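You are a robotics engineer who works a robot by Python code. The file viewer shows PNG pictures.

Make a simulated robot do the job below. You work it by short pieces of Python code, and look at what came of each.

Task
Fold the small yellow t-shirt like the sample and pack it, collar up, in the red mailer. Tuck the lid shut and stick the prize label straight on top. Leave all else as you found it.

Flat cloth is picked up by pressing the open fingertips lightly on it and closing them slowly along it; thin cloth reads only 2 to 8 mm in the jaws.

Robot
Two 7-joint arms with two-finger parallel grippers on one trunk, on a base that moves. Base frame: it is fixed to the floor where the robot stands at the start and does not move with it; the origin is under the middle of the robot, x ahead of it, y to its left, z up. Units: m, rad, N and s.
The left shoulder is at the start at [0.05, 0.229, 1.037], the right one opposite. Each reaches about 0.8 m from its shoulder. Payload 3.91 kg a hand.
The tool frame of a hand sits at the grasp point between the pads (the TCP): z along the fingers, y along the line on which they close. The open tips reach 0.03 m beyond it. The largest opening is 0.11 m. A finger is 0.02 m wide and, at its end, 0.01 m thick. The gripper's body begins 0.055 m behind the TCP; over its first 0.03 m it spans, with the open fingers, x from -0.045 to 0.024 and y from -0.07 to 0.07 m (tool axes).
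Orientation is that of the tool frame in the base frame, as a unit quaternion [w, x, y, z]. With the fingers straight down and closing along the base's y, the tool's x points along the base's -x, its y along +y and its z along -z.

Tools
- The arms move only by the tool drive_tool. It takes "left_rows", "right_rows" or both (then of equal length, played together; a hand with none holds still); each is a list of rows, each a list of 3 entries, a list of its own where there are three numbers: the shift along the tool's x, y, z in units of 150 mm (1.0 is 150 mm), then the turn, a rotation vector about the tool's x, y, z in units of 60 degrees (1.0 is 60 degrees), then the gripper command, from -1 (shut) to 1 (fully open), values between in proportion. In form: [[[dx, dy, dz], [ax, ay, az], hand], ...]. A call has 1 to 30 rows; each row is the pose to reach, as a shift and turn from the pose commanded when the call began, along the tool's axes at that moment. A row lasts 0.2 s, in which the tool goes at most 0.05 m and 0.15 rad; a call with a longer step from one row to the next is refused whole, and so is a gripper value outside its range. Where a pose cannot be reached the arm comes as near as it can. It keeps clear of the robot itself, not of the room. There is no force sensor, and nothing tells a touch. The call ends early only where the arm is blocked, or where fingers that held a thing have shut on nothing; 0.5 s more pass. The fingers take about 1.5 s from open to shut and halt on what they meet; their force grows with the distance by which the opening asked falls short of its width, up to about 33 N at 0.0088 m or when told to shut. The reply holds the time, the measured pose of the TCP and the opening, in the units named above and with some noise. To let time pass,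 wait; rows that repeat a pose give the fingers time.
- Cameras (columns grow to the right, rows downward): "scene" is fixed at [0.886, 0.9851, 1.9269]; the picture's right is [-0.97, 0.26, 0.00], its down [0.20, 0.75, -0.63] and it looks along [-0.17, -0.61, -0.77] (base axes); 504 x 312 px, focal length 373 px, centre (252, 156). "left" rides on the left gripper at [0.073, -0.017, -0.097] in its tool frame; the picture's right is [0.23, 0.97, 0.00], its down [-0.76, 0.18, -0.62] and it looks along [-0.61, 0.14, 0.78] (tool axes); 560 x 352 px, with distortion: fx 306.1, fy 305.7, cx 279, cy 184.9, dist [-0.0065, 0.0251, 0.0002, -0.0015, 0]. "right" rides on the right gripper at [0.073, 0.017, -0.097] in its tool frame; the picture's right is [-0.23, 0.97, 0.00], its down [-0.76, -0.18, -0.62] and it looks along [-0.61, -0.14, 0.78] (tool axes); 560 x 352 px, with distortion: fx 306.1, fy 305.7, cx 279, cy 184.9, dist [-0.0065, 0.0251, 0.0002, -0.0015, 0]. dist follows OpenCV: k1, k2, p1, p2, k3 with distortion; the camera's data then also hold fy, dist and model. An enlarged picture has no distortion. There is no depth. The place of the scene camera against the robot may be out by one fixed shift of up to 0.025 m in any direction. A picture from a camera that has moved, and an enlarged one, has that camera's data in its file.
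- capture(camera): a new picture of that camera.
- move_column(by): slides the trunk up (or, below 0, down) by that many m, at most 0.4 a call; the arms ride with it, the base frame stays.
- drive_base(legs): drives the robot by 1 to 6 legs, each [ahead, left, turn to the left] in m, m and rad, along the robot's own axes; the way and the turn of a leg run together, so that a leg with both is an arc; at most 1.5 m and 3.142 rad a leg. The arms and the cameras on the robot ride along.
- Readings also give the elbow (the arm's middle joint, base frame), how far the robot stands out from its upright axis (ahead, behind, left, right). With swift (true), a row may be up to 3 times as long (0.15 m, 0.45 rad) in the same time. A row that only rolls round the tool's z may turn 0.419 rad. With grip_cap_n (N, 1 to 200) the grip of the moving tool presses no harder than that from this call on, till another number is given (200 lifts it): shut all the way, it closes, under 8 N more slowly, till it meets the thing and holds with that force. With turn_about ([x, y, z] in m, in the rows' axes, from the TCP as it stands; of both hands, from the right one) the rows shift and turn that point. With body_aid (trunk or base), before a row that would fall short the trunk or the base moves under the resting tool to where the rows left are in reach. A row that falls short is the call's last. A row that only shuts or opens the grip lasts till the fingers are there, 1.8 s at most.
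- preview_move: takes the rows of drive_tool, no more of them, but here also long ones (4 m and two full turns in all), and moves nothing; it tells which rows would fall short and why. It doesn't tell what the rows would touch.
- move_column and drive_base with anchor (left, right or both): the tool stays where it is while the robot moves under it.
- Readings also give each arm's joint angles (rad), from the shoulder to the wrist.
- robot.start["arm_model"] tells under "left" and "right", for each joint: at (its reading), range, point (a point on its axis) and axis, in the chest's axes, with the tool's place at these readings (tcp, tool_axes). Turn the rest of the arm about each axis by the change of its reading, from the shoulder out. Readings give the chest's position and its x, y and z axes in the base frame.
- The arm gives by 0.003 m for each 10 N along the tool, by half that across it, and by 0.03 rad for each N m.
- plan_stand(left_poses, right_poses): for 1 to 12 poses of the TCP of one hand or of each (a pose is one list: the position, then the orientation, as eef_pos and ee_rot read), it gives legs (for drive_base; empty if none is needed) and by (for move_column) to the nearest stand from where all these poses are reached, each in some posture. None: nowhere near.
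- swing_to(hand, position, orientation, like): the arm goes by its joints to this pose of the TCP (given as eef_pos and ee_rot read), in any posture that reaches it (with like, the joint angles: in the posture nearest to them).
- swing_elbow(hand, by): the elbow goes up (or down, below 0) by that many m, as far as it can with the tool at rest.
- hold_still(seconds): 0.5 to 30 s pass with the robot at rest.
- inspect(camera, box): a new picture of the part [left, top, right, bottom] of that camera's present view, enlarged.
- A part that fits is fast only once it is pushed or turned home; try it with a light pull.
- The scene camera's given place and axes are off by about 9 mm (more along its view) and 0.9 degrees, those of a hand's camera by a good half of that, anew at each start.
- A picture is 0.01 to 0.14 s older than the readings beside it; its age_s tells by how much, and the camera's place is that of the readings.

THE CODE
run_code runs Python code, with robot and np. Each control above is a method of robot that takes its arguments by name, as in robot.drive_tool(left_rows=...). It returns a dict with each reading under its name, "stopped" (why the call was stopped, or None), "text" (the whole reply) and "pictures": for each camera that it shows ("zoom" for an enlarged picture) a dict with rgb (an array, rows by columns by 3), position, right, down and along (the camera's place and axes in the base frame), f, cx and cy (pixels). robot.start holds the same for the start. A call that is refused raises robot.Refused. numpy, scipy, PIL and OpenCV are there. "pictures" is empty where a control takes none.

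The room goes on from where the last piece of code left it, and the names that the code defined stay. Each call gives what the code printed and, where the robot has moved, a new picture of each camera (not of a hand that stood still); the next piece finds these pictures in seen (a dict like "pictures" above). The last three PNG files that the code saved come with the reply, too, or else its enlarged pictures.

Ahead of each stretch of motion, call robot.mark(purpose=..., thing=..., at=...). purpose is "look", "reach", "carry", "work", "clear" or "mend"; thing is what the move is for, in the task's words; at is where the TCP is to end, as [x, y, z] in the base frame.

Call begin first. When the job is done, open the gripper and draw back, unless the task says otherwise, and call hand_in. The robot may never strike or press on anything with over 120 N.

Request:
begin()

```text
The code runs in /workdir/runs/start0.
time: 0.0
left_eef_pos: [0.3807, 0.1622, 1.1146]
left_ee_rot: [0.003, 0.003, 1.0, 0.0]
left_width: 0.1099
left_joint angles: [2.55, 0.635, -1.969, 1.716, -0.799, 1.707, -2.173]
left_elbow: [0.202, 0.398, 1.2489]
right_eef_pos: [0.4032, -0.099, 1.0727]
right_ee_rot: [0.0, -0.003, 1.0, 0.004]
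right_width: 0.1099
right_joint angles: [2.278, 0.51, -1.752, 1.674, -0.942, 1.681, -2.004]
right_elbow: [0.265, -0.363, 1.216]
trunk travel left (down, up): [-0.257, 0.246]
robot x, y, heading: [0.0016, -0.0005, 0.001]
stands out: [0.45, 0.3, 0.47, 0.43]
chest position: [-0.0002, -0.0, 1.0372]
chest axes: [[1.0, 0.0, 0.0], [0.0, 1.0, 0.0], [0.0, 0.0, 1.0]]
at 0 s; pictures: scene, right, left
```

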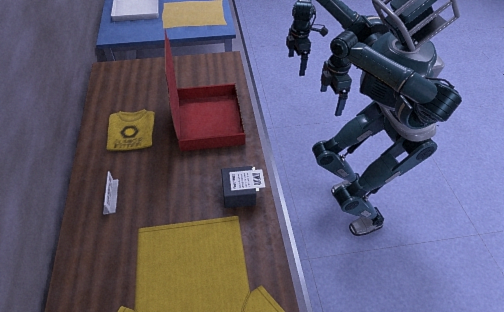

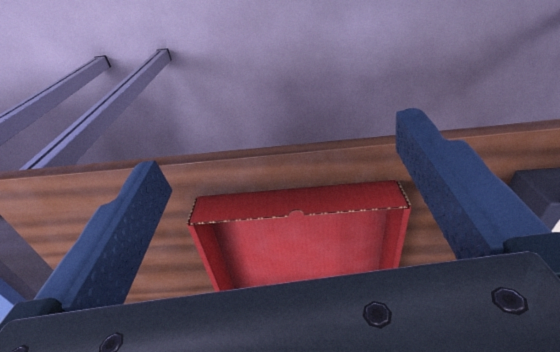

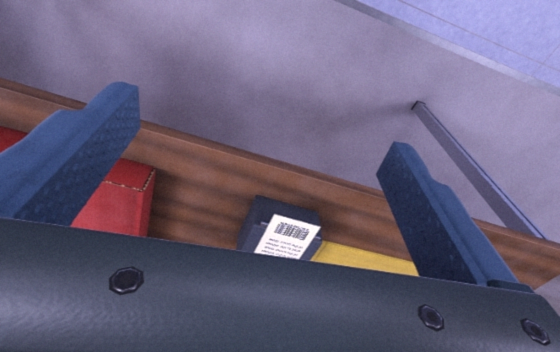

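```python
print(robot.start.keys())
print(robot.start['text'])
for k,v in robot.start['pictures'].items():
    print(k,{a:(b if a!='rgb' else b.shape) for a,b in v.items()})
print(robot.start['arm_model'])
r1=robot.inspect(camera='scene',box=[80,20,280,160])
r2=robot.inspect(camera='scene',box=[80,140,320,312])
r3=robot.inspect(camera='scene',box=[80,0,260,70])
```

```text
dict_keys(['stopped', 'text', 'time', 'left_eef_pos', 'left_ee_rot', 'left_width', 'left_joint angles', 'left_elbow', 'right_eef_pos', 'right_ee_rot', 'right_width', 'right_joint angles', 'right_elbow', 'trunk travel left (down, up)', 'robot x, y, heading', 'stands out', 'chest position', 'chest axes', 'pictures', 'arm_model'])
time: 0.0
left_eef_pos: [0.3807, 0.1622, 1.1146]
left_ee_rot: [0.003, 0.003, 1.0, 0.0]
left_width: 0.1099
left_joint angles: [2.55, 0.635, -1.969, 1.716, -0.799, 1.707, -2.173]
left_elbow: [0.202, 0.398, 1.2489]
right_eef_pos: [0.4032, -0.099, 1.0727]
right_ee_rot: [0.0, -0.003, 1.0, 0.004]
right_width: 0.1099
right_joint angles: [2.278, 0.51, -1.752, 1.674, -0.942, 1.681, -2.004]
right_elbow: [0.265, -0.363, 1.216]
trunk travel left (down, up): [-0.257, 0.246]
robot x, y, heading: [0.0016, -0.0005, 0.001]
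stands out: [0.45, 0.3, 0.47, 0.43]
chest position: [-0.0002, -0.0, 1.0372]
chest axes: [[1.0, 0.0, 0.0], [0.0, 1.0, 0.0], [0.0, 0.0, 1.0]]
scene {'position': array([0.886 , 0.9851, 1.9269]), 'right': array([-0.9653,  0.2612,  0.    ]), 'down': array([ 0.2021,  0.7468, -0.6336]), 'along': array([-0.1655, -0.6116, -0.7737]), 'f': 373.0, 'cx': 252.0, 'cy': 156.0, 'age_s': 0.058, 'rgb': (312, 504, 3)}
right {'position': array([ 0.3302, -0.0824,  1.1694]), 'right': array([0.2226, 0.9749, 0.0069]), 'down': array([ 0.7622, -0.1784,  0.6223]), 'along': array([ 0.6078, -0.1333, -0.7828]), 'f': 306.1, 'cx': 279.0, 'cy': 184.9, 'fy': 305.7, 'dist': array([-0.0065,  0.0251,  0.0002, -0.0015,  0.    ]), 'model': 'radial', 'age_s': 0.047, 'rgb': (352, 560, 3)}
left {'position': array([0.3056, 0.146 , 1.2119]), 'right': array([-0.2205,  0.9754, -0.0027]), 'down': array([0.7579, 0.1731, 0.629 ]), 'along': array([ 0.614 ,  0.1367, -0.7774]), 'f': 306.1, 'cx': 279.0, 'cy': 184.9, 'fy': 305.7, 'dist': array([-0.0065,  0.0251,  0.0002, -0.0015,  0.    ]), 'model': 'radial', 'age_s': 0.03, 'rgb': (352, 560, 3)}
{'left': {'at': [2.54905, 0.63582, -1.96821, 1.71514, -0.79936, 1.70658, -2.17346], 'range': [[-1.15192, 2.96706], [-0.40143, 2.56563], [-2.56563, 2.56563], [0.03491, 2.51327], [-2.86234, 2.86234], [-2.00713, 2.00713], [-3.00197, 3.00197]], 'point': [[0.05, 0.1646, 0.0], [0.05, 0.229, 0.0], [0.0918, 0.2842, 0.0621], [0.2018, 0.3983, 0.2117], [0.2659, 0.3292, 0.239], [0.3792, 0.162, 0.2675], [0.3796, 0.162, 0.2125]], 'axis': [[0.0, -1.0, 0.0], [-0.8296, 0.0, 0.5584], [-0.4493, -0.5939, -0.6674], [0.6366, 0.3113, -0.7056], [-0.5557, 0.8195, -0.1398], [0.8271, 0.562, 0.0061], [-0.0075, 0.0002, 1.0]], 'slides': [False, False, False, False, False, False, False], 'tcp': [0.3807, 0.162, 0.0775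], 'tool_axes': [[-1.0, 0.0058, -0.0075], [0.0058, 1.0, -0.0002], [0.0075, -0.0002, -1.0]]}, 'right': {'at': [2.27835, 0.51051, -1.75249, 1.6729, -0.94161, 1.68023, -2.00451], 'range': [[-1.15192, 2.96706], [-0.40143, 2.56563], [-2.56563, 2.56563], [0.03491, 2.51327], [-2.86234, 2.86234], [-2.00713, 2.00713], [-3.00197, 3.00197]], 'point': [[0.05, -0.1646, 0.0], [0.05, -0.229, 0.0], [0.1117, -0.2744, 0.0527], [0.2652, -0.3633, 0.1793], [0.319, -0.2845, 0.2021], [0.4031, -0.1002, 0.2258], [0.4031, -0.0998, 0.1708]], 'axis': [[0.0, -1.0, 0.0], [0.65, 0.0, -0.7599], [0.663, -0.4886, 0.5672], [-0.5722, 0.1577, 0.8048], [0.4125, 0.9035, 0.1162], [-0.9098, 0.415, 0.003], [0.0002, 0.0077, -1.0]], 'slides': [False, False, False, False, False, False, False], 'tcp': [0.4032, -0.0988, 0.0358], 'tool_axes': [[-1.0, -0.0057, -0.0002], [-0.0057, 1.0, 0.0077], [0.0002, 0.0077, -1.0]]}}
at 0 s; pictures: 002_zoom.png, 003_zoom.png, 004_zoom.png
```

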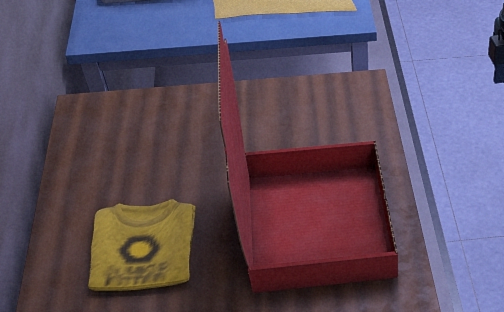

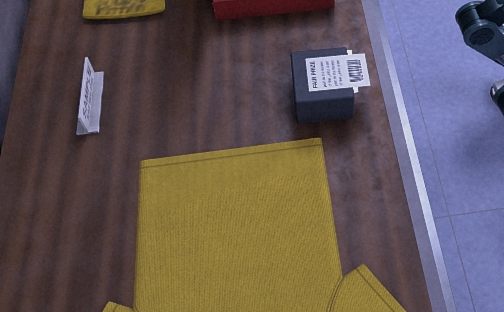

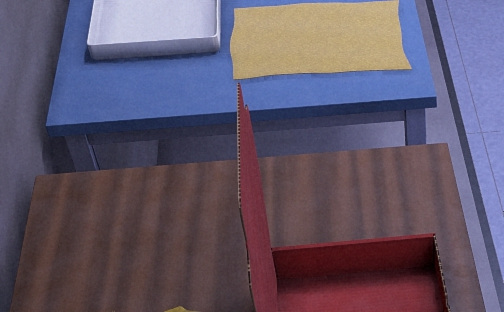

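```python
from PIL import Image
import cv2
def zoom(cam,box,name=None):
    r=robot.inspect(camera=cam,box=box)
    p=r['pictures']['zoom']
    return p
zs=zoom('scene',[90,100,180,156])
zb=zoom('scene',[150,70,280,155])
zl=zoom('scene',[200,155,284,212])
print({a:(b if a!='rgb' else b.shape) for a,b in zs.items()})
```

```text
{'position': array([0.886 , 0.9851, 1.9269]), 'right': array([-0.9653,  0.2612,  0.    ]), 'down': array([ 0.2021,  0.7468, -0.6336]), 'along': array([-0.1655, -0.6116, -0.7737]), 'f': 2077.9, 'cx': 903.9, 'cy': 312.0, 'age_s': 0.058, 'rgb': (312, 504, 3)}
at 0 s; pictures: 005_zoom.png, 006_zoom.png, 007_zoom.png
```

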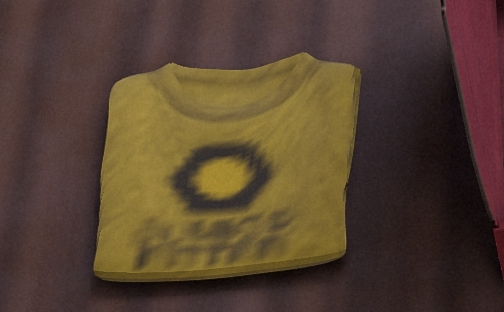

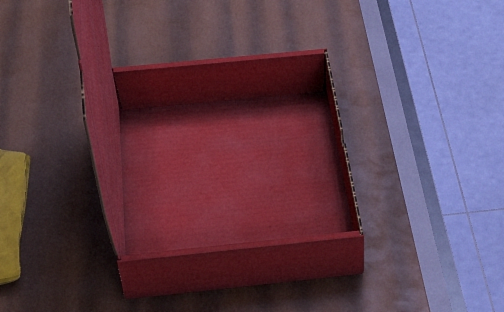

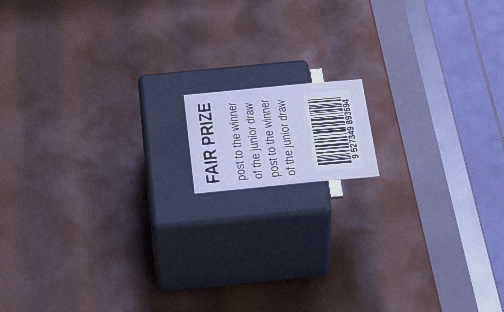

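```python
zlid=zoom('scene',[130,20,260,150])
zsh=zoom('scene',[110,205,300,312])
zr=zoom('right',[160,150,440,310])
```

```text
at 0 s; pictures: 008_zoom.png, 009_zoom.png, 010_zoom.png
```

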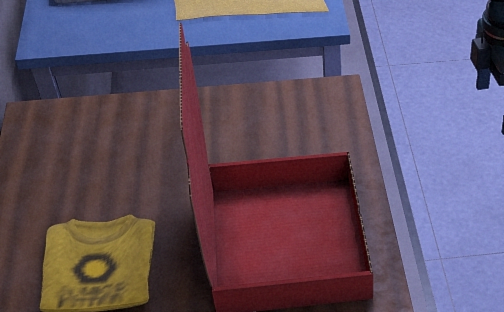

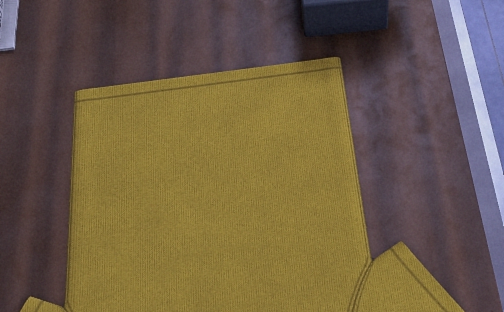

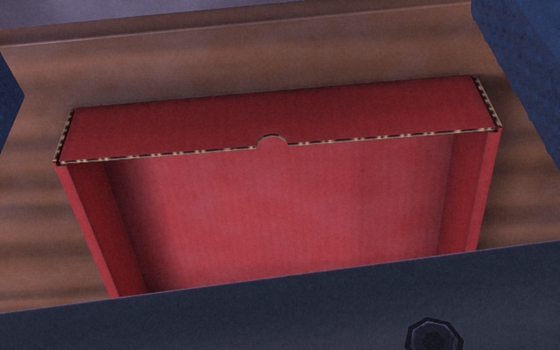

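```python
zl2=zoom('left',[200,170,420,300])
zcard=zoom('scene',[70,165,150,220])
zl3=zoom('left',[0,110,200,240])
```

```text
at 0 s; pictures: 011_zoom.png, 012_zoom.png, 013_zoom.png
```

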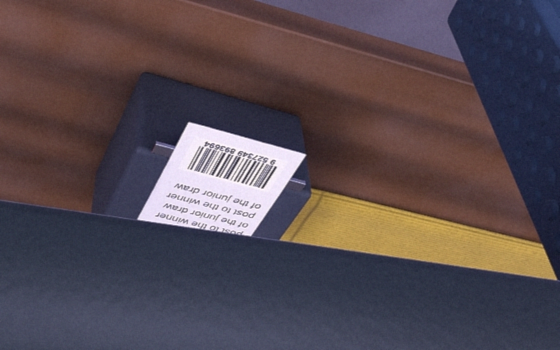

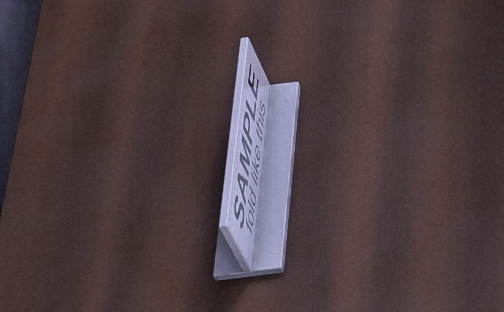

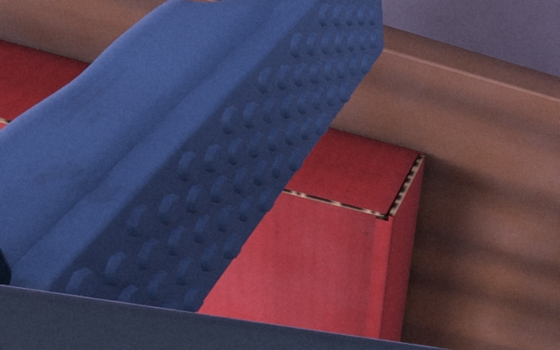

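```python
from scipy.spatial.transform import Rotation as Rot
np.set_printoptions(precision=4,suppress=True)
def ray(p,u,v):
    if 'dist' in p and p.get('dist') is not None and np.any(p['dist']):
        K=np.array([[p['f'],0,p['cx']],[0,p.get('fy',p['f']),p['cy']],[0,0,1.]])
        x,y=cv2.undistortPoints(np.array([[[u,v]]],float),K,np.array(p['dist'],float))[0,0]
    else:
        x=(u-p['cx'])/p['f']; y=(v-p['cy'])/p.get('fy',p['f'])
    d=np.array(p['along'])+x*np.array(p['right'])+y*np.array(p['down'])
    return np.array(p['position'],float),d/np.linalg.norm(d)
def onz(p,u,v,z):
    o,d=ray(p,u,v); return o+d*(z-o[2])/d[2]
def tri(*obs):
    A=np.zeros((3,3));b=np.zeros(3);rs=[]
    for p,u,v in obs:
        o,d=ray(p,u,v);M=np.eye(3)-np.outer(d,d);A+=M;b+=M@o;rs.append((o,M))
    X=np.linalg.solve(A,b)
    return X,[round(float(np.linalg.norm(M@(X-o))),4) for o,M in rs]
def proj(p,X):
    d=np.array(X,float)-p['position']; z=d@p['along']; x=d@p['right']/z; y=d@p['down']/z
    if 'dist' in p and p.get('dist') is not None:
        k1,k2,p1,p2,k3=p['dist'];r2=x*x+y*y;k=1+k1*r2+k2*r2*r2
        x,y=x*k+2*p1*x*y+p2*(r2+2*x*x),y*k+p1*(r2+2*y*y)+2*p2*x*y
    return np.array([p['cx']+p['f']*x,p['cy']+p.get('fy',p['f'])*y])
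print('box front top +y',tri((zb,362,232),(zr,501,128),(zl3,388,218)))
print('  hands only',tri((zr,501,128),(zl3,388,218)))
print('box front bot +y',tri((zb,364,273),(zr,478,76),(zl3,424,155)))
print('  hands only',tri((zr,478,76),(zl3,424,155)))
print('box front top -y',tri((zb,326,50),(zr,54,164)))
print('label c1',tri((zl,361,79),(zl2,189,122)))
print('label c2',tri((zl,380,176),(zl2,306,154)))
print('hem corner',tri((zsh,340,57),(zl2,318,190)))
```

```text
box front top +y (array([0.6471, 0.0211, 0.8599]), [0.007, 0.0112, 0.0128])
  hands only (array([0.6144, 0.0211, 0.8907]), [0.002, 0.002])
box front bot +y (array([0.6476, 0.0239, 0.7994]), [0.007, 0.0116, 0.0146])
  hands only (array([0.6127, 0.023 , 0.839 ]), [0.0031, 0.0031])
box front top -y (array([ 0.6196, -0.2853,  0.851 ]), [0.0, 0.0])
label c1 (array([0.6406, 0.2136, 0.8636]), [0.0002, 0.0002])
label c2 (array([0.6505, 0.2923, 0.8656]), [0.0004, 0.0004])
hem corner (array([0.7586, 0.3414, 0.7979]), [0.0034, 0.0034])
at 0 s; pictures: none, as the robot has not moved
```

```python
S0=robot.start['pictures']['scene']
for z in (0.80,0.83):
    print('z',z)
    for n,(p,u,v) in dict(hemR=(zsh,340,57),hemL=(zsh,76,91),pitR=(zsh,371,261),pitL=(zsh,67,304),slR=(zsh,401,241),slL=(zsh,29,296),
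        s1=(zs,95,278),s2=(zs,345,258),s3=(zs,360,70),s4=(zs,110,85),bb1=(zb,364,273),bb2=(zb,124,297),
        t1=(S0,92,63),t2=(S0,233,51),t3=(S0,298,311),t4=(S0,44,311)).items():
        print(n,onz(p,u,v,z))
zh=zoom('scene',[270,0,400,125])
for h in ('left','right'):
    P=np.array(robot.start[h+'_eef_pos'])
    print(h,[proj(zh,P+np.array([0,s*0.06,-0.03])) for s in (-1,1)])
```

```text
z 0.8
hemR [0.7608 0.3396 0.8   ]
hemL [1.0961 0.3    0.8   ]
pitR [0.7899 0.6051 0.8   ]
pitL [1.1254 0.5631 0.8   ]
slR [0.7508 0.5921 0.8   ]
slL [1.1654 0.5434 0.8   ]
s1 [ 1.1916 -0.086   0.8   ]
s2 [ 1.0183 -0.0585  0.8   ]
s3 [ 0.9885 -0.2497  0.8   ]
s4 [ 1.1759 -0.2834  0.8   ]
bb1 [0.6543 0.0293 0.8   ]
bb2 [ 0.9121 -0.0049  0.8   ]
t1 [ 1.2487 -0.6801  0.8   ]
t2 [ 0.5581 -0.5957  0.8   ]
t3 [0.668  0.6927 0.8   ]
t4 [1.3824 0.4994 0.8   ]
z 0.83
hemR [0.7641 0.3568 0.83  ]
hemL [1.0905 0.3182 0.83  ]
pitR [0.7924 0.6152 0.83  ]
pitL [1.119  0.5744 0.83  ]
slR [0.7544 0.6025 0.83  ]
slL [1.158  0.5552 0.83  ]
s1 [ 1.1834 -0.0574  0.83  ]
s2 [ 1.0148 -0.0307  0.83  ]
s3 [ 0.9857 -0.2169  0.83  ]
s4 [ 1.1682 -0.2496  0.83  ]
bb1 [0.6605 0.0548 0.83  ]
bb2 [0.9114 0.0214 0.83  ]
t1 [ 1.2391 -0.6358  0.83  ]
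t2 [ 0.5668 -0.5536  0.83  ]
t3 [0.6739 0.7005 0.83  ]
t4 [1.3692 0.5124 0.83  ]
left [array([232.508 , 223.1255]), array([268.2467, 282.3817])]
right [array([151.1398, 140.2519]), array([177.7393, 187.1021])]
at 0 s; pictures: 014_zoom.png
```

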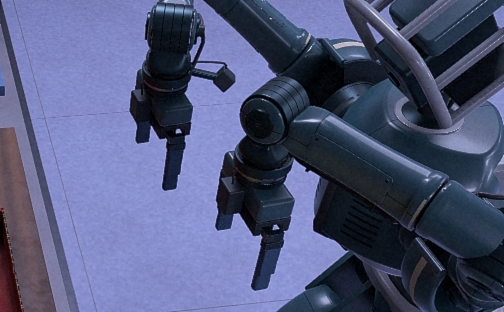

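```python
def big(p,name,scale=2,grid=50):
    im=cv2.resize(p['rgb'],None,fx=scale,fy=scale,interpolation=cv2.INTER_CUBIC)
    if grid:
        H,W=p['rgb'].shape[:2]
        for x in range(0,W,grid):
            cv2.line(im,(int((x+.5)*scale),0),(int((x+.5)*scale),8),(255,255,0),1);cv2.putText(im,str(x),(int(x*scale)+3,20),0,0.4,(255,255,0),1)
        for y in range(0,H,grid):
            cv2.line(im,(0,int((y+.5)*scale)),(8,int((y+.5)*scale)),(255,255,0),1);cv2.putText(im,str(y),(10,int(y*scale)+5),0,0.4,(255,255,0),1)
    Image.fromarray(im).save(name)
big(S0,'a.png',3);big(robot.start['pictures']['left'],'b.png',2);big(robot.start['pictures']['right'],'c.png',2)
```

```text
at 0 s; pictures: a.png, b.png, c.png
```

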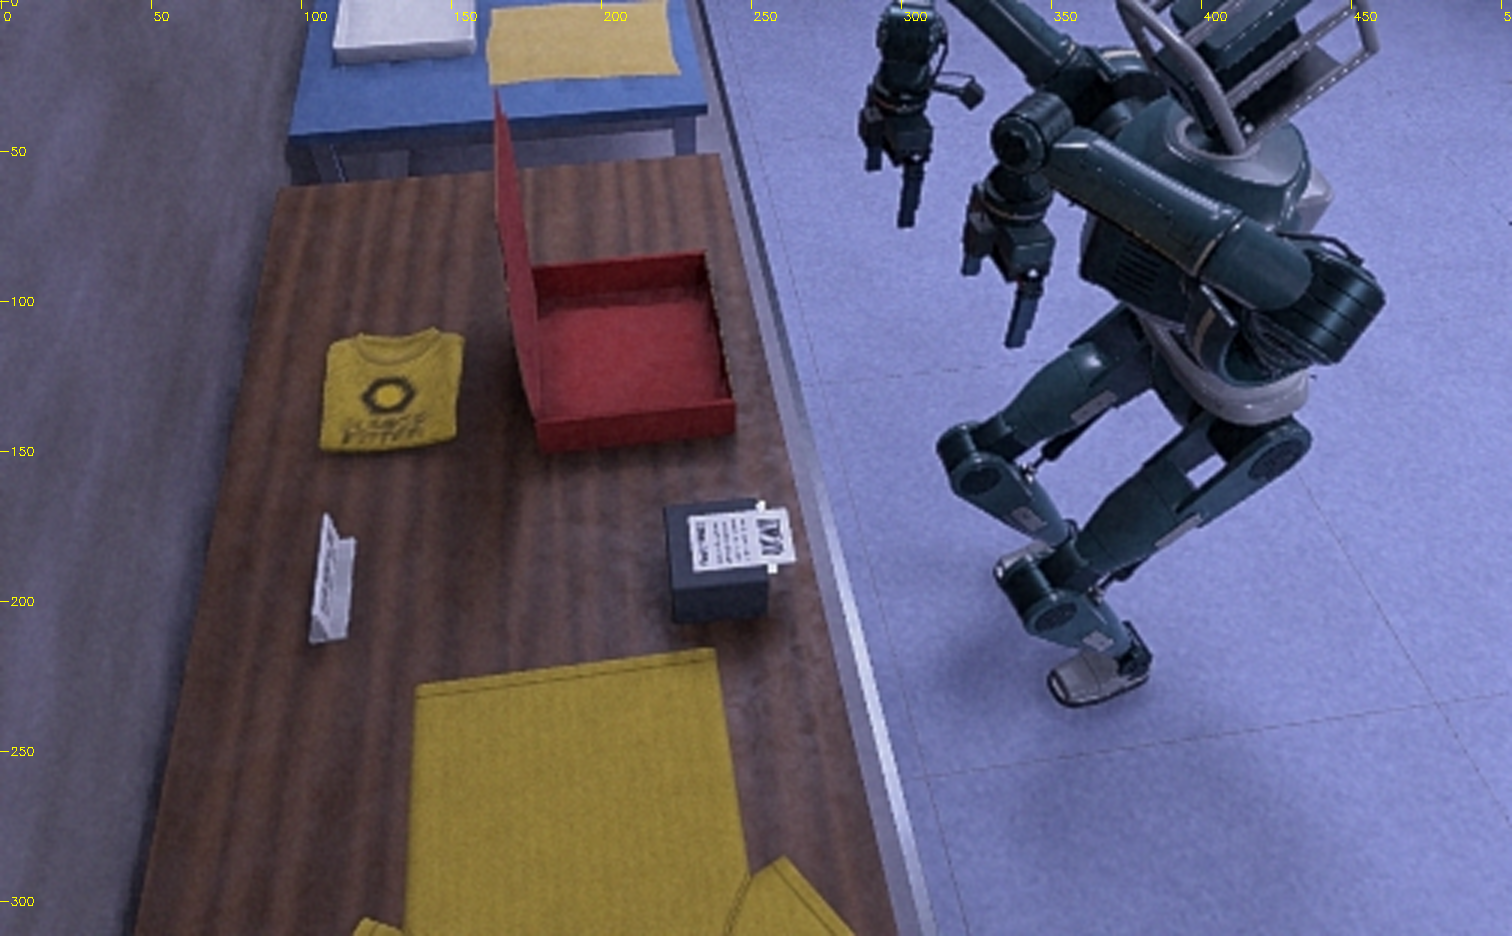

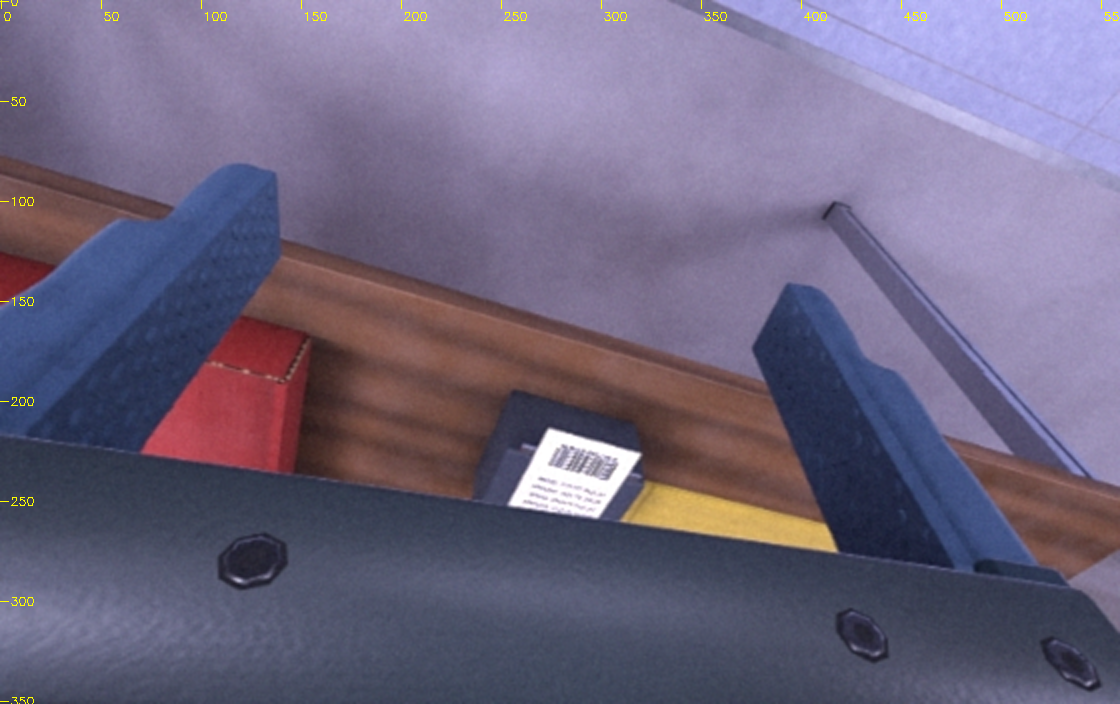

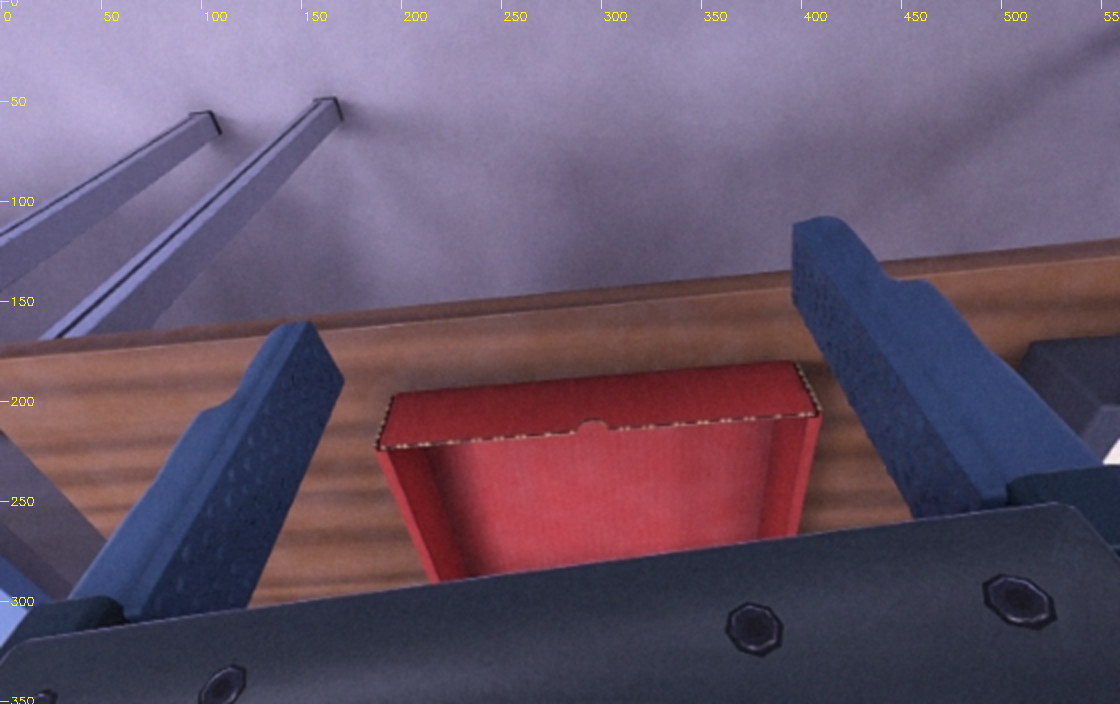

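```python
L0=robot.start['pictures']['left'];R0=robot.start['pictures']['right']
print(tri((zb,362,232),(zr,501,128)),tri((zb,362,232),(zl3,388,218)))
print(tri((zb,364,273),(zr,478,76)),tri((zb,364,273),(zl3,424,155)))
print(tri((S0,244.5,132.5),(R0,409,205)),tri((S0,244.5,132.5),(L0,144,190)),tri((R0,409,205),(L0,144,190)))
for n,p in dict(zr=zr,zl3=zl3,zl2=zl2).items(): print(n,{a:(b if a!='rgb' else b.shape) for a,b in p.items()})
print('legs',onz(L0,417,103,0),onz(R0,165,50,0),onz(R0,103,58,0))
for z in (0.8,0.83):
  print('edge',onz(L0,0,84,z),onz(L0,380,197,z),onz(L0,559,245,z),onz(R0,0,178,z),onz(R0,559,127,z),onz(S0,239.5,51.5,z),onz(S0,299,311,z))
```

```text
(array([0.6521, 0.0301, 0.8617]), [0.0046, 0.0046]) (array([0.6517, 0.0073, 0.8458]), [0.003, 0.003])
(array([0.6527, 0.0338, 0.8016]), [0.0033, 0.0033]) (array([0.6517, 0.009 , 0.7819]), [0.0041, 0.0041])
(array([0.6516, 0.0272, 0.8608]), [0.0065, 0.0065]) (array([0.6519, 0.0071, 0.8457]), [0.0002, 0.0002]) (array([0.6178, 0.0214, 0.8844]), [0.0019, 0.0019])
zr {'position': array([ 0.3302, -0.0824,  1.1694]), 'right': array([0.2226, 0.9749, 0.0069]), 'down': array([ 0.7622, -0.1784,  0.6223]), 'along': array([ 0.6078, -0.1333, -0.7828]), 'f': 611.6, 'cx': 237.4, 'cy': 84.7, 'age_s': 0.047, 'rgb': (350, 560, 3)}
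zl3 {'position': array([0.3056, 0.146 , 1.2119]), 'right': array([-0.2205,  0.9754, -0.0027]), 'down': array([0.7579, 0.1731, 0.629 ]), 'along': array([ 0.614 ,  0.1367, -0.7774]), 'f': 823.0, 'cx': 755.4, 'cy': 201.6, 'age_s': 0.03, 'rgb': (350, 560, 3)}
zl2 {'position': array([0.3056, 0.146 , 1.2119]), 'right': array([-0.2205,  0.9754, -0.0027]), 'down': array([0.7579, 0.1731, 0.629 ]), 'along': array([ 0.614 ,  0.1367, -0.7774]), 'f': 778.2, 'cx': 200.5, 'cy': 47.4, 'age_s': 0.03, 'rgb': (350, 560, 3)}
legs [0.7034 0.8252 0.    ] [ 0.5391 -0.5423  0.    ] [ 0.5156 -0.7734  0.    ]
edge [ 0.5434 -0.1872  0.8   ] [0.6179 0.4008 0.8   ] [0.6573 0.8067 0.8   ] [ 0.51   -0.5446  0.8   ] [0.6059 0.2419 0.8   ] [ 0.5273 -0.5829  0.8   ] [0.6652 0.6935 0.8   ]
edge [ 0.5261 -0.163   0.83  ] [0.5951 0.3822 0.83  ] [0.6317 0.7586 0.83  ] [ 0.4954 -0.5071  0.83  ] [0.5835 0.2156 0.83  ] [ 0.5368 -0.5412  0.83  ] [0.6711 0.7012 0.83  ]
at 0 s; pictures: none, as the robot has not moved
```

```python
from scipy.optimize import least_squares
def q2R(q): return Rot.from_quat([q[1],q[2],q[3],q[0]]).as_matrix()
def R2q(R):
    x,y,z,w=Rot.from_matrix(R).as_quat(); return [w,x,y,z]
def adj(p,c):
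    # c: 6-vector in the camera's own axes (shift, turn)
    M=np.array([p['right'],p['down'],p['along']]).T
    U,_,Vt=np.linalg.svd(M);M=U@Vt
    q=dict(p);q['position']=np.array(p['position'])+M@c[:3]
    M2=M@Rot.from_rotvec(c[3:]).as_matrix()
    q['right'],q['down'],q['along']=M2.T
    return q
PL=np.array(robot.start['left_eef_pos']);PR=np.array(robot.start['right_eef_pos'])
RL=q2R(robot.start['left_ee_rot']);RR=q2R(robot.start['right_ee_rot'])
pts={'ft+':[('s',zb,362,232),('r',zr,501,128),('l',zl3,388,218)],
 'fb+':[('s',zb,364,273),('r',zr,478,76),('l',zl3,424,155)],
 'ft-':[('s',zb,326,50),('r',zr,54,164)],
 'l1':[('s',zl,361,79),('l',zl2,189,122)],'l2':[('s',zl,380,176),('l',zl2,306,154)],
 'hem':[('s',zsh,340,57),('l',zl2,318,190)]}
known=[('s',zh,222,229,PL+RL@[0,-0.06,0.03]),('s',zh,259,288,PL+RL@[0,0.06,0.03]),('s',zh,141,141,PR+RR@[0,-0.06,0.03]),('s',zh,169,189,PR+RR@[0,0.06,0.03])]
edge=[('l',L0,0,84),('l',L0,380,197),('l',L0,559,245),('r',R0,0,178),('r',R0,559,127),('s',S0,239.5,51.5),('s',S0,299,311)]
names=list(pts)
def res(x):
    C={'s':x[0:6],'l':x[6:12],'r':x[12:18]};zt,th,d=x[18:21];r=[]
    r+=list(C['s'][:3]/[.006,.006,.010])+list(C['s'][3:]/0.009)
    for k in 'lr': r+=list(C[k][:3]/.004)+list(C[k][3:]/0.006)
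    for i,n in enumerate(names):
        X=x[21+3*i:24+3*i]
        for k,p,u,v in pts[n]: r+=list((proj(adj(p,C[k]),X)-[u,v])/(0.5*p['f']/330))
        if n in('fb+','hem'): r.append((X[2]-zt-(0.003 if n=='hem' else 0))/0.002)
    for k,p,u,v,X in known: r+=list((proj(adj(p,C[k]),X)-[u,v])/4)
    for k,p,u,v in edge:
        X=onz(adj(p,C[k]),u,v,zt); r.append((X[0]*np.cos(th)+X[1]*np.sin(th)-d)/0.004)
    return np.array(r)
x0=np.r_[np.zeros(18),0.8,-0.115,0.58,np.concatenate([tri(*[o[1:] for o in pts[n]])[0] for n in names])]
s=least_squares(res,x0);x=s.x
print(s.cost,x[:6],x[6:12],x[12:18],x[18:21],sep='\n')
print(np.sqrt(np.diag(np.linalg.inv(s.jac.T@s.jac)))[18:21])
for i,n in enumerate(names):print(n,x[21+3*i:24+3*i])
print(res(x))
CAL={'s':x[0:6].copy(),'l':x[6:12].copy(),'r':x[12:18].copy()}
```

```text
15.858871181506961
[ 0.0024  0.0002  0.0024  0.0064  0.0097 -0.0019]
[ 0.0059  0.0027  0.0072 -0.005   0.0051  0.0018]
[-0.0039 -0.0009  0.0019  0.0021 -0.0041 -0.0033]
[ 0.8088 -0.1141  0.5642]
[0.0044 0.0048 0.0032]
ft+ [0.6371 0.0238 0.8669]
fb+ [0.6372 0.026  0.8095]
ft- [ 0.6027 -0.2797  0.8658]
l1 [0.6275 0.2194 0.8813]
l2 [0.6382 0.2949 0.8816]
hem [0.744  0.3452 0.8132]
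[ 0.4035  0.0323  0.2409  0.7092  1.0757 -0.2059  1.4748  0.6723  1.7952
 -0.8361  0.8565  0.2985 -0.9725 -0.2368  0.4815  0.3543 -0.687  -0.5438
  0.0778  0.4162  0.1167  0.5552 -0.0292 -0.5844 -0.5203 -1.255  -0.3774
 -0.636   0.5287  0.5449  0.309  -0.2211 -0.414   0.0704 -0.0973 -0.4012
 -0.3747  0.159  -0.1049 -0.8056 -0.6191  0.3165 -0.212   1.0455  1.3957
 -0.7315  0.153   0.6934 -0.011   0.1007 -0.5092  0.1827 -0.0637  1.4706
 -0.3311  1.0297 -1.5599  0.5196 -0.9543 -0.5849  0.1765  1.3478  1.0552]
at 0 s; pictures: none, as the robot has not moved
```

```python
TH=-0.1141;ZT=0.809
RT=Rot.from_euler('z',TH).as_matrix()
def toT(X): return RT.T@np.array(X,float)
def frT(X): return RT@np.array(X,float)
def sT(p,u,v,z,k='s'): return toT(onz(adj(p,CAL[k]),u,v,z))
for n,(p,u,v,z) in dict(hemR=(zsh,340,57,ZT+.003),hemL=(zsh,76,91,ZT+.003),pitR=(zsh,371,261,ZT+.003),pitL=(zsh,67,304,ZT+.003),slR=(zsh,401,241,ZT+.003),slL=(zsh,29,296,ZT+.003),slR2=(zsh,466,311,ZT+.003),
        s1=(zs,94,272,ZT+.018),s2=(zs,345,252,ZT+.018),s3=(zs,354,66,ZT+.018),s4=(zs,110,85,ZT+.018),scol1=(zs,170,63,ZT+.018),scol2=(zs,305,53,ZT+.018),
        bb1=(zb,364,273,ZT),bb2=(zb,124,297,ZT),bt1=(zb,362,232,.8665),bt2=(zb,119,258,.8665),bt3=(zb,326,50,.8665),bt4=(zb,113,69,.8665),
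        l1=(zl,361,79,.8815),l2=(zl,380,176,.8815),l3=(zl,194,193,.8815),l4=(zl,184,95,.8815),
        d1=(zl,140,75,.8815),d2=(zl,150,224,.8815),d3=(zl,330,207,.8815),d4=(zl,308,60,.8815),d5=(zl,160,291,ZT),d6=(zl,328,274,ZT),
        c1=(zcard,214,280,ZT),c2=(zcard,284,272,ZT),c3=(zcard,300,82,ZT),
        t1=(S0,92,63,ZT),t2=(S0,239.5,51.5,ZT),t3=(S0,298,311,ZT),t4=(S0,44,311,ZT)).items():
    print(n,sT(p,u,v,z))
print('legs',sT(L0,417,103,0,'l'),sT(R0,165,50,0,'r'),sT(R0,103,58,0,'r'))
zlid2=zoom('scene',[150,22,210,82])
zlid3=zoom('scene',[150,70,210,150])
zk=zoom('scene',[290,90,470,250])
```

```text
hemR [0.7014 0.4236 0.812 ]
hemL [1.0352 0.4227 0.812 ]
pitR [0.7013 0.6888 0.812 ]
pitL [1.0352 0.6848 0.812 ]
slR [0.6643 0.6715 0.812 ]
slL [1.0765 0.6699 0.812 ]
slR2 [0.6075 0.7579 0.812 ]
s1 [1.1665 0.0615 0.827 ]
s2 [0.9948 0.0683 0.827 ]
s3 [ 0.9909 -0.1211  0.827 ]
s4 [ 1.1715 -0.1268  0.827 ]
scol1 [ 1.1287 -0.1447  0.827 ]
scol2 [ 1.028 -0.141  0.827]
bb1 [0.6294 0.1018 0.809 ]
bb2 [0.888  0.0981 0.809 ]
bt1 [0.6302 0.0946 0.8665]
bt2 [0.8851 0.0943 0.8665]
bt3 [ 0.6304 -0.2068  0.8665]
bt4 [ 0.8829 -0.2085  0.8665]
l1 [0.5979 0.2906 0.8815]
l2 [0.5992 0.3673 0.8815]
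l3 [0.7149 0.3628 0.8815]
l4 [0.7122 0.2866 0.8815]
d1 [0.7384 0.2663 0.8815]
d2 [0.7442 0.3815 0.8815]
d3 [0.6337 0.3855 0.8815]
d4 [0.6293 0.2702 0.8815]
d5 [0.7418 0.3846 0.809 ]
d6 [0.6341 0.388  0.809 ]
c1 [1.1573 0.3471 0.809 ]
c2 [1.1161 0.3476 0.809 ]
c3 [1.1166 0.2038 0.809 ]
t1 [ 1.2933 -0.5312  0.809 ]
t2 [ 0.5696 -0.5232  0.809 ]
t3 [0.5713 0.7607 0.809 ]
t4 [1.2945 0.6497 0.809 ]
legs [0.612  0.9172 0.    ] [ 0.5941 -0.4869  0.    ] [ 0.5973 -0.7196  0.    ]
at 0 s; pictures: 015_zoom.png, 016_zoom.png, 017_zoom.png
```

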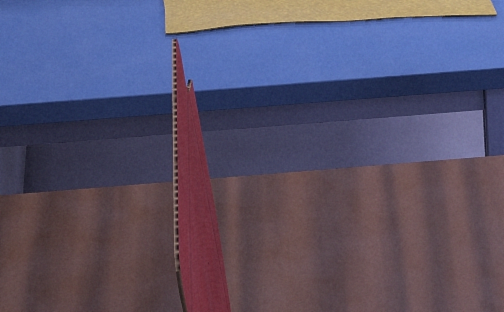

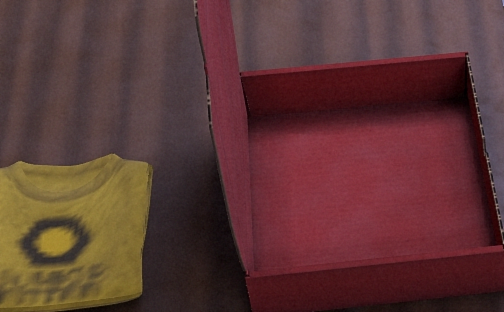

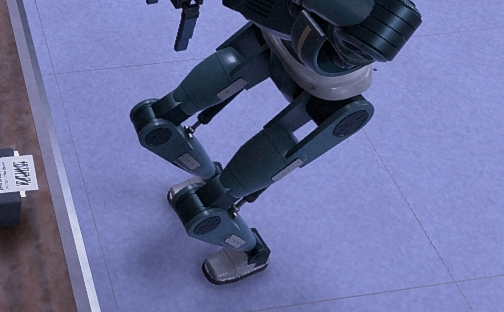

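```python
AM=robot.start['arm_model']
def fk(h,q,allp=False):
    m=AM[h];R=np.eye(3);t=np.zeros(3);pts=[];axs=[]
    for i in range(7):
        a=np.array(m['axis'][i]);a=a/np.linalg.norm(a);p=np.array(m['point'][i])
        pts.append(R@p+t);axs.append(R@a)
        Ri=Rot.from_rotvec(a*(q[i]-m['at'][i])).as_matrix()
        t=t+R@(p-Ri@p);R=R@Ri
    P=R@np.array(m['tcp'])+t;Rt=R@np.array(m['tool_axes']).T
    return (P,Rt,np.array(pts),np.array(axs)) if allp else (P,Rt)
def ik(h,P,R,q0,it=80):
    lo,hi=np.array(AM[h]['range']).T;q=np.array(q0,float)
    for _ in range(it):
        p,r,pts,ax=fk(h,q,True)
        e=np.r_[P-p,0.3*Rot.from_matrix(R@r.T).as_rotvec()]
        if np.linalg.norm(e)<2e-4:break
        J=np.r_[np.cross(ax,p-pts).T,0.3*ax.T]
        free=np.ones(7,bool)
        for _2 in range(3):
            Jf=J*free;dq=Jf.T@np.linalg.solve(Jf@Jf.T+1e-4*np.eye(6),e)
            bad=((q+dq>hi-0.03)&(dq>0))|((q+dq<lo+0.03)&(dq<0))
            if not (bad&free).any():break
            free&=~bad
        dq*=min(1,0.3/max(1e-9,np.abs(dq).max()));q=np.clip(q+dq,lo+0.03,hi-0.03)
    return q,np.linalg.norm(e)
DOWN=np.array([[-1,0,0],[0,1,0],[0,0,-1.]]).T
def ori(yaw=0,pitch=0,roll=0):
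    # table frame; yaw about z first; pitch>0: fingers point toward +u; roll>0: fingers point toward +v (degrees)
    return Rot.from_euler('x',roll,degrees=True).as_matrix()@Rot.from_euler('y',-pitch,degrees=True).as_matrix()@Rot.from_euler('z',yaw,degrees=True).as_matrix()@DOWN
print(ori(0,20)[:,2],ori(0,0,20)[:,2])
for h in('left','right'):
    print(h,fk(h,robot.start[h+'_joint angles']))
def test(h,stand,P,R,q0=None):
    q,e=ik(h,np.array(P)-np.array(stand),R,AM[h]['at'] if q0 is None else q0)
    return q,round(e,4),fk(h,q,True)[2][3]+stand
for ur in (0.33,0.37,0.40):
  st=np.array([ur,0.63,1.037])
  print('ur',ur)
  for h,P,R in [('left',[0.62,0.77,.84],ori(0)),('left',[0.62,0.77,.84],ori(-90)),('left',[0.71,0.81,.84],ori(-90)),('right',[0.71,0.45,.84],ori(90)),('right',[0.71,0.45,.84],ori(0)),
     ('left',[1.025,0.81,.84],ori(-90)),('right',[1.025,0.45,.84],ori(90)),('right',[1.025,0.45,.84],ori(0,20)),('left',[1.11,0.77,.84],ori(0,35))]:
    print(h,P,*test(h,st,P,R))
```

```text
[ 0.342   0.     -0.9397] [ 0.      0.342  -0.9397]
left (array([0.3804, 0.1619, 0.0774]), array([[-1.    ,  0.0059,  0.0072],
       [ 0.0059,  1.    ,  0.0015],
       [-0.0072,  0.0015, -1.    ]]))
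right (array([ 0.4029, -0.0987,  0.0356]), array([[-1.    , -0.0067, -0.0001],
       [-0.0067,  1.    ,  0.0062],
       [ 0.0001,  0.0062, -1.    ]]))
ur 0.33
left [0.62, 0.77, 0.84] [ 2.1454  0.2216 -2.3934  1.7151 -0.7936  1.1285 -2.1921] 0.1468 [0.6443 0.9139 1.1908]
left [0.62, 0.77, 0.84] [ 1.4926 -0.1869 -1.5508  1.7151 -1.418   1.9771 -2.1735] 0.2985 [0.68   0.7818 1.0139]
left [0.71, 0.81, 0.84] [ 1.8008  0.3433 -1.5619  2.4833 -1.4897  1.7066 -2.1735] 0.2314 [0.6708 0.9446 1.1053]
right [0.71, 0.45, 0.84] [ 1.863   0.2168 -1.5831  2.4833 -1.487   1.6802 -2.0045] 0.2604 [0.6741 0.3538 1.1252]
right [0.71, 0.45, 0.84] [ 1.9731  0.8141 -2.0637  2.1182 -1.4306  1.2686 -1.9267] 0.0 [0.5913 0.1877 1.1166]
left [1.025, 0.81, 0.84] [ 1.643   0.5951 -1.4872  2.1011 -1.3994  1.7066 -2.1735] 0.4788 [0.6471 1.0163 1.058 ]
right [1.025, 0.45, 0.84] [ 2.2784  0.1148 -1.69    2.0394 -0.9416  1.6802 -2.0045] 0.5666 [0.6173 0.3852 1.2368]
right [1.025, 0.45, 0.84] [ 1.6619  0.2634 -1.9169  0.7492 -1.4383  1.1081 -2.6429] 0.0 [0.6836 0.3385 1.0579]
left [1.11, 0.77, 0.84] [ 1.5641 -0.0475 -2.1665  0.2317 -1.177   0.8229 -2.8184] 0.0162 [0.6888 0.8278 1.0238]
ur 0.37
left [0.62, 0.77, 0.84] [ 2.1174  0.1736 -2.3509  1.7151 -0.7844  1.1696 -2.1284] 0.1783 [0.6903 0.8986 1.185 ]
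left [0.62, 0.77, 0.84] [ 1.4639 -0.2166 -1.5034  1.7151 -1.3566  1.9771 -2.1735] 0.3196 [0.717  0.7729 1.0065]
left [0.71, 0.81, 0.84] [ 1.5613 -0.0011 -1.5131  1.7151 -1.3329  1.9771 -2.1735] 0.3494 [0.73   0.8387 1.0352]
right [0.71, 0.45, 0.84] [ 1.6847  0.1818 -1.7063  2.4833 -1.5378  1.6802 -2.0045] 0.2288 [0.7268 0.3645 1.0694]
right [0.71, 0.45, 0.84] [ 1.9805  0.869  -2.0535  2.2689 -1.4699  1.2817 -1.8198] 0.0 [0.6197 0.1757 1.1136]
left [1.025, 0.81, 0.84] [ 1.6149  0.5137 -1.4463  2.0856 -1.3994  1.7066 -2.1735] 0.4469 [0.6994 0.9941 1.0518]
right [1.025, 0.45, 0.84] [ 1.7024  0.2471 -1.5894  2.0599 -1.5416  1.6802 -2.0045] 0.4608 [0.7229 0.3446 1.0767]
right [1.025, 0.45, 0.84] [ 1.7343  0.4085 -1.9644  1.089  -1.5072  1.0787 -2.4427] 0.0 [0.7092 0.2948 1.0769]
left [1.11, 0.77, 0.84] [ 1.671   0.1307 -2.1179  0.6714 -1.4359  0.8016 -2.5096] 0.0 [0.7291 0.8825 1.0577]
ur 0.4
left [0.62, 0.77, 0.84] [ 2.0873  0.1284 -2.3047  1.7151 -0.7908  1.2036 -2.0557] 0.2013 [0.7256 0.884  1.1782]
left [0.62, 0.77, 0.84] [ 1.5493 -0.0457 -1.533   1.7151 -1.2668  1.9771 -2.4735] 0.2729 [0.7588 0.8249 1.0311]
left [0.71, 0.81, 0.84] [ 1.5167 -0.0886 -1.5363  1.7151 -1.3859  1.9771 -2.1735] 0.3296 [0.7566 0.8117 1.0211]
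right [0.71, 0.45, 0.84] [ 1.4677 -0.233  -1.6256  1.6729 -1.4572  1.9771 -2.0045] 0.3663 [0.7453 0.492  1.0053]
right [0.71, 0.45, 0.84] [ 1.9706  0.9072 -2.0317  2.3776 -1.4998  1.301  -1.7372] 0.0 [0.6424 0.1678 1.1086]
left [1.025, 0.81, 0.84] [ 1.6418  0.6216 -1.476   2.2639 -1.3994  1.7066 -2.1735] 0.4285 [0.7128 1.0234 1.0576]
right [1.025, 0.45, 0.84] [ 1.75    0.3634 -1.6352  2.2133 -1.5416  1.6802 -2.0045] 0.4318 [0.7423 0.3095 1.0886]
right [1.025, 0.45, 0.84] [ 1.7801  0.488  -1.9939  1.2831 -1.5546  1.068  -2.3238] 0.0 [0.7279 0.2718 1.0876]
left [1.11, 0.77, 0.84] [ 1.7644  0.229  -2.1857  0.9597 -1.5382  0.7671 -2.2924] 0.0 [0.7521 0.9135 1.0846]
at 0 s; pictures: none, as the robot has not moved
```

```python
def ik(h,P,R,q0,w=0.004):
    lo,hi=np.array(AM[h]['range']).T;lo=lo+0.04;hi=hi-0.04;q0=np.clip(np.array(q0,float),lo+1e-3,hi-1e-3)
    def f(q):
        p,r=fk(h,q);return np.r_[p-P,0.3*Rot.from_matrix(r@R.T).as_rotvec(),w*(q-q0)]
    def J(q):
        p,r,pts,ax=fk(h,q,True);return np.r_[np.cross(ax,p-pts).T,0.3*ax.T,w*np.eye(7)]
    s=least_squares(f,q0,jac=J,bounds=(lo,hi),max_nfev=60)
    return s.x,float(np.linalg.norm(s.fun[:6]))
def test(h,stand,P,R,q0=None):
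    if q0 is None:
        q0=np.array(AM[h]['at']);yaw=np.arctan2(-R[1,0],-R[0,0])
        if h=='left': yaw=(yaw+np.pi/3)%(2*np.pi)-np.pi/3; q0[6]+=yaw
        else: yaw=(-yaw+np.pi/3)%(2*np.pi)-np.pi/3; q0[6]+=yaw
    q,e=ik(h,np.array(P)-np.array(stand),R,q0)
    return q.round(2),round(e,4),(fk(h,q,True)[2][3]+stand).round(2)
for ur in (0.33,0.38):
  st=np.array([ur,0.63,1.037])
  print('ur',ur)
  for h,P,R in [('left',[0.62,0.77,.84],ori(0)),('left',[0.62,0.77,.84],ori(90)),('left',[0.71,0.81,.84],ori(90)),('right',[0.71,0.45,.84],ori(-90)),('right',[0.71,0.45,.84],ori(0)),
     ('left',[1.025,0.81,.84],ori(90)),('right',[1.025,0.45,.84],ori(-90)),('right',[1.025,0.45,.84],ori(0,20)),('left',[1.11,0.77,.84],ori(0,35))]:
    print(h,P,*test(h,st,P,R))
```

```text
ur 0.33
left [0.62, 0.77, 0.84] [ 2.13  0.67 -2.17  2.41 -1.43  1.11 -1.57] 0.0002 [0.6  1.04 1.16]
left [0.62, 0.77, 0.84] [ 2.13  0.67 -2.17  2.41 -1.43  1.11 -0.  ] 0.0002 [0.6  1.04 1.16]
left [0.71, 0.81, 0.84] [ 2.12  0.74 -2.24  2.12 -1.35  1.14 -0.38] 0.0001 [0.59 1.06 1.15]
right [0.71, 0.45, 0.84] [ 1.96  0.82 -2.04  2.12 -1.44  1.28 -0.35] 0.0001 [0.59 0.19 1.11]
right [0.71, 0.45, 0.84] [ 1.96  0.82 -2.04  2.12 -1.44  1.28 -1.93] 0.0001 [0.59 0.19 1.11]
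left [1.025, 0.81, 0.84] [ 1.6  -0.02 -2.13  0.14 -1.02  1.47 -1.43] 0.0301 [0.69 0.84 1.03]
right [1.025, 0.45, 0.84] [ 1.59 -0.01 -1.97  0.14 -1.18  1.48 -1.43] 0.0301 [0.69 0.42 1.03]
right [1.025, 0.45, 0.84] [ 1.7   0.25 -2.02  0.75 -1.35  1.07 -2.65] 0.0003 [0.68 0.34 1.07]
left [1.11, 0.77, 0.84] [ 1.54 -0.08 -2.21  0.15 -1.1   0.84 -2.87] 0.0155 [0.69 0.82 1.02]
ur 0.38
left [0.62, 0.77, 0.84] [ 2.15  0.61 -2.16  2.47 -1.4   1.08 -1.47] 0.0238 [0.66 1.02 1.17]
left [0.62, 0.77, 0.84] [ 2.14  0.61 -2.16  2.47 -1.4   1.08  0.1 ] 0.0237 [0.66 1.02 1.17]
left [0.71, 0.81, 0.84] [ 2.15  0.81 -2.24  2.3  -1.42  1.15 -0.24] 0.0001 [0.63 1.07 1.15]
right [0.71, 0.45, 0.84] [ 1.97  0.88 -2.04  2.3  -1.48  1.29 -0.22] 0.0001 [0.63 0.17 1.11]
right [0.71, 0.45, 0.84] [ 1.97  0.88 -2.04  2.31 -1.48  1.29 -1.79] 0.0001 [0.63 0.17 1.11]
left [1.025, 0.81, 0.84] [ 1.71  0.15 -2.15  0.57 -1.03  1.4  -1.24] 0.0005 [0.74 0.89 1.07]
right [1.025, 0.45, 0.84] [ 1.67  0.18 -1.97  0.57 -1.19  1.45 -1.22] 0.0005 [0.74 0.36 1.06]
right [1.025, 0.45, 0.84] [ 1.79  0.42 -2.05  1.16 -1.47  1.04 -2.4 ] 0.0001 [0.72 0.29 1.09]
left [1.11, 0.77, 0.84] [ 1.74  0.14 -2.26  0.78 -1.35  0.74 -2.44] 0.0002 [0.74 0.89 1.08]
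at 0 s; pictures: none, as the robot has not moved
```

```python
zc=zoom('scene',[340,40,460,150])
im=zc['rgb'].copy();im=cv2.resize(im,None,fx=2.5,fy=2.5,interpolation=cv2.INTER_CUBIC)
im=np.clip(255*(im/255.)**0.6,0,255).astype(np.uint8)
za=adj(zc,CAL['s'])
for z,col in((0.78,(255,0,0)),(0.9,(0,255,0))):
  for xx in (0.1,0.15,0.2):
    a=proj(za,[xx,-0.1,z])*2.5;b=proj(za,[xx,0.1,z])*2.5
    cv2.line(im,tuple(a.astype(int)),tuple(b.astype(int)),col,1);cv2.putText(im,f'{xx}',tuple(b.astype(int)),0,0.45,col,1)
Image.fromarray(im).save('a.png')
```

```text
at 0 s; pictures: a.png
```

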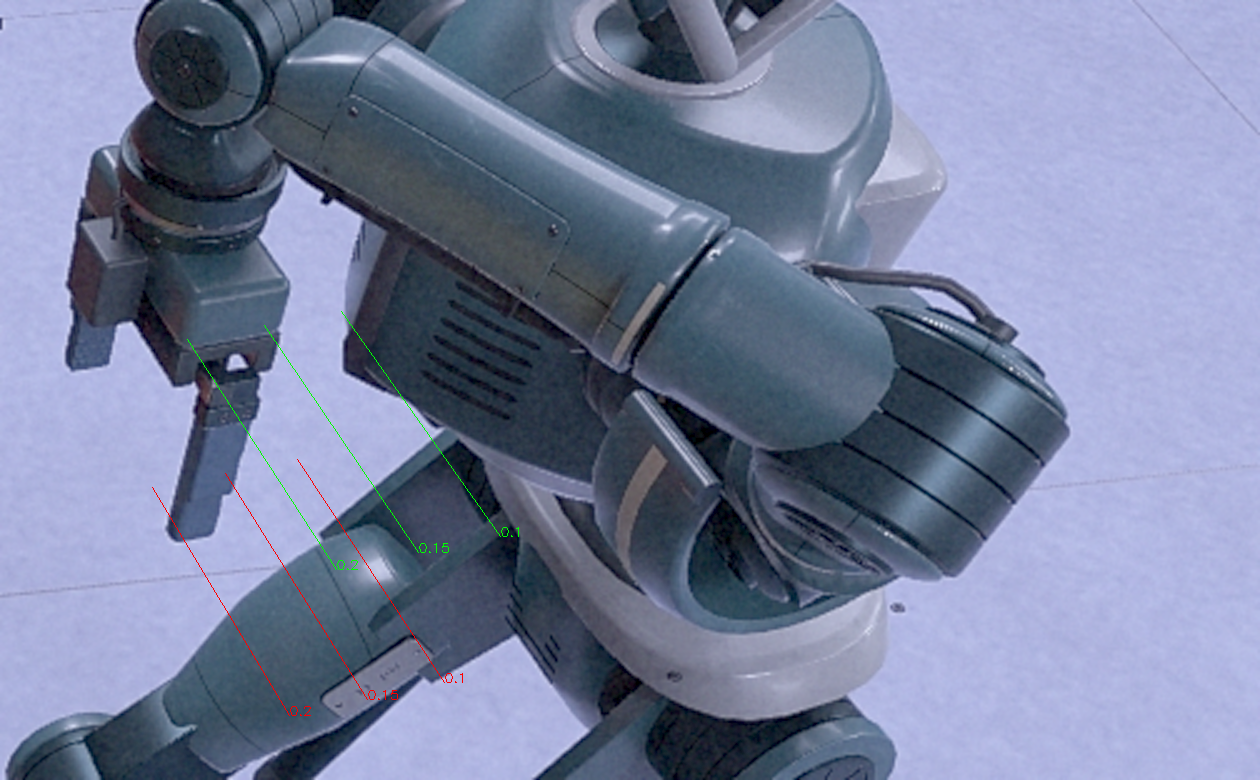

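```python
ST=robot.start
def upd(r):
    global ST
    ST=r
    if r.get('stopped'): print('STOPPED',r['stopped'])
    return r
def pose(h,r=None):
    r=r or ST
    return toT(r[h+'_eef_pos']),RT.T@q2R(r[h+'_ee_rot'])
def base():
    x,y,a=ST['robot x, y, heading'];p=toT([x,y,0]);return p[0],p[1],a-TH
def leg_to(u,v,a=0):
    u0,v0,a0=base();da=a-a0;d=np.array([u-u0,v-v0]);c,s=np.cos(a0+da/2),np.sin(a0+da/2)
    k=np.sinc(da/2/np.pi)
    return [float((c*d[0]+s*d[1])/k),float((-s*d[0]+c*d[1])/k),float(da)]
def show():
    for h in('left','right'):
        p,R=pose(h);print(h,p,'z-axis',R[:,2].round(3),'y-axis',R[:,1].round(3),'w',ST[h+'_width'],'q',np.round(ST[h+'_joint angles'],2))
    print('base',np.round(base(),4),'chest z',ST['chest position'][2],'t',ST['time'])
robot.mark(purpose='reach',thing='small yellow t-shirt',at=frT([0.71,0.79,1.11]).tolist())
lg=leg_to(0.21,0.63);print(lg)
r=upd(robot.drive_base(legs=[lg]));print(r['text']);show()
```

```text
[0.24439800859129032, 0.6176278205374119, -0.1151]
time: 6.0
left_eef_pos: [0.6782, 0.735, 1.1146]
left_ee_rot: [0.003, 0.059, 0.998, 0.0]
left_width: 0.1099
left_joint angles: [2.55, 0.635, -1.969, 1.716, -0.799, 1.707, -2.173]
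left_elbow: [0.527, 0.99, 1.2492]
right_eef_pos: [0.6709, 0.4734, 1.0731]
right_ee_rot: [0.0, 0.054, 0.999, 0.004]
right_width: 0.1099
right_joint angles: [2.278, 0.51, -1.752, 1.672, -0.941, 1.681, -2.004]
right_elbow: [0.5039, 0.2259, 1.2162]
trunk travel left (down, up): [-0.257, 0.246]
robot x, y, heading: [0.2828, 0.6175, -0.113]
stands out: [0.45, 0.3, 0.47, 0.43]
chest position: [0.2816, 0.617, 1.0372]
chest axes: [[0.9936, -0.1132, 0.0003], [0.1132, 0.9936, -0.0002], [-0.0003, 0.0003, 1.0]]
left [0.5901 0.8074 1.1146] z-axis [ 0.006  0.    -1.   ] y-axis [0.004 1.    0.   ] w 0.1099 q [ 2.55  0.64 -1.97  1.72 -0.8   1.71 -2.17]
right [0.6126 0.5467 1.0731] z-axis [-0.     0.008 -1.   ] y-axis [-0.006  1.     0.008] w 0.1099 q [ 2.28  0.51 -1.75  1.67 -0.94  1.68 -2.  ]
base [0.2107 0.6457 0.0011] chest z 1.0372 t 6.0
at 6 s; pictures: scene, right, left
```

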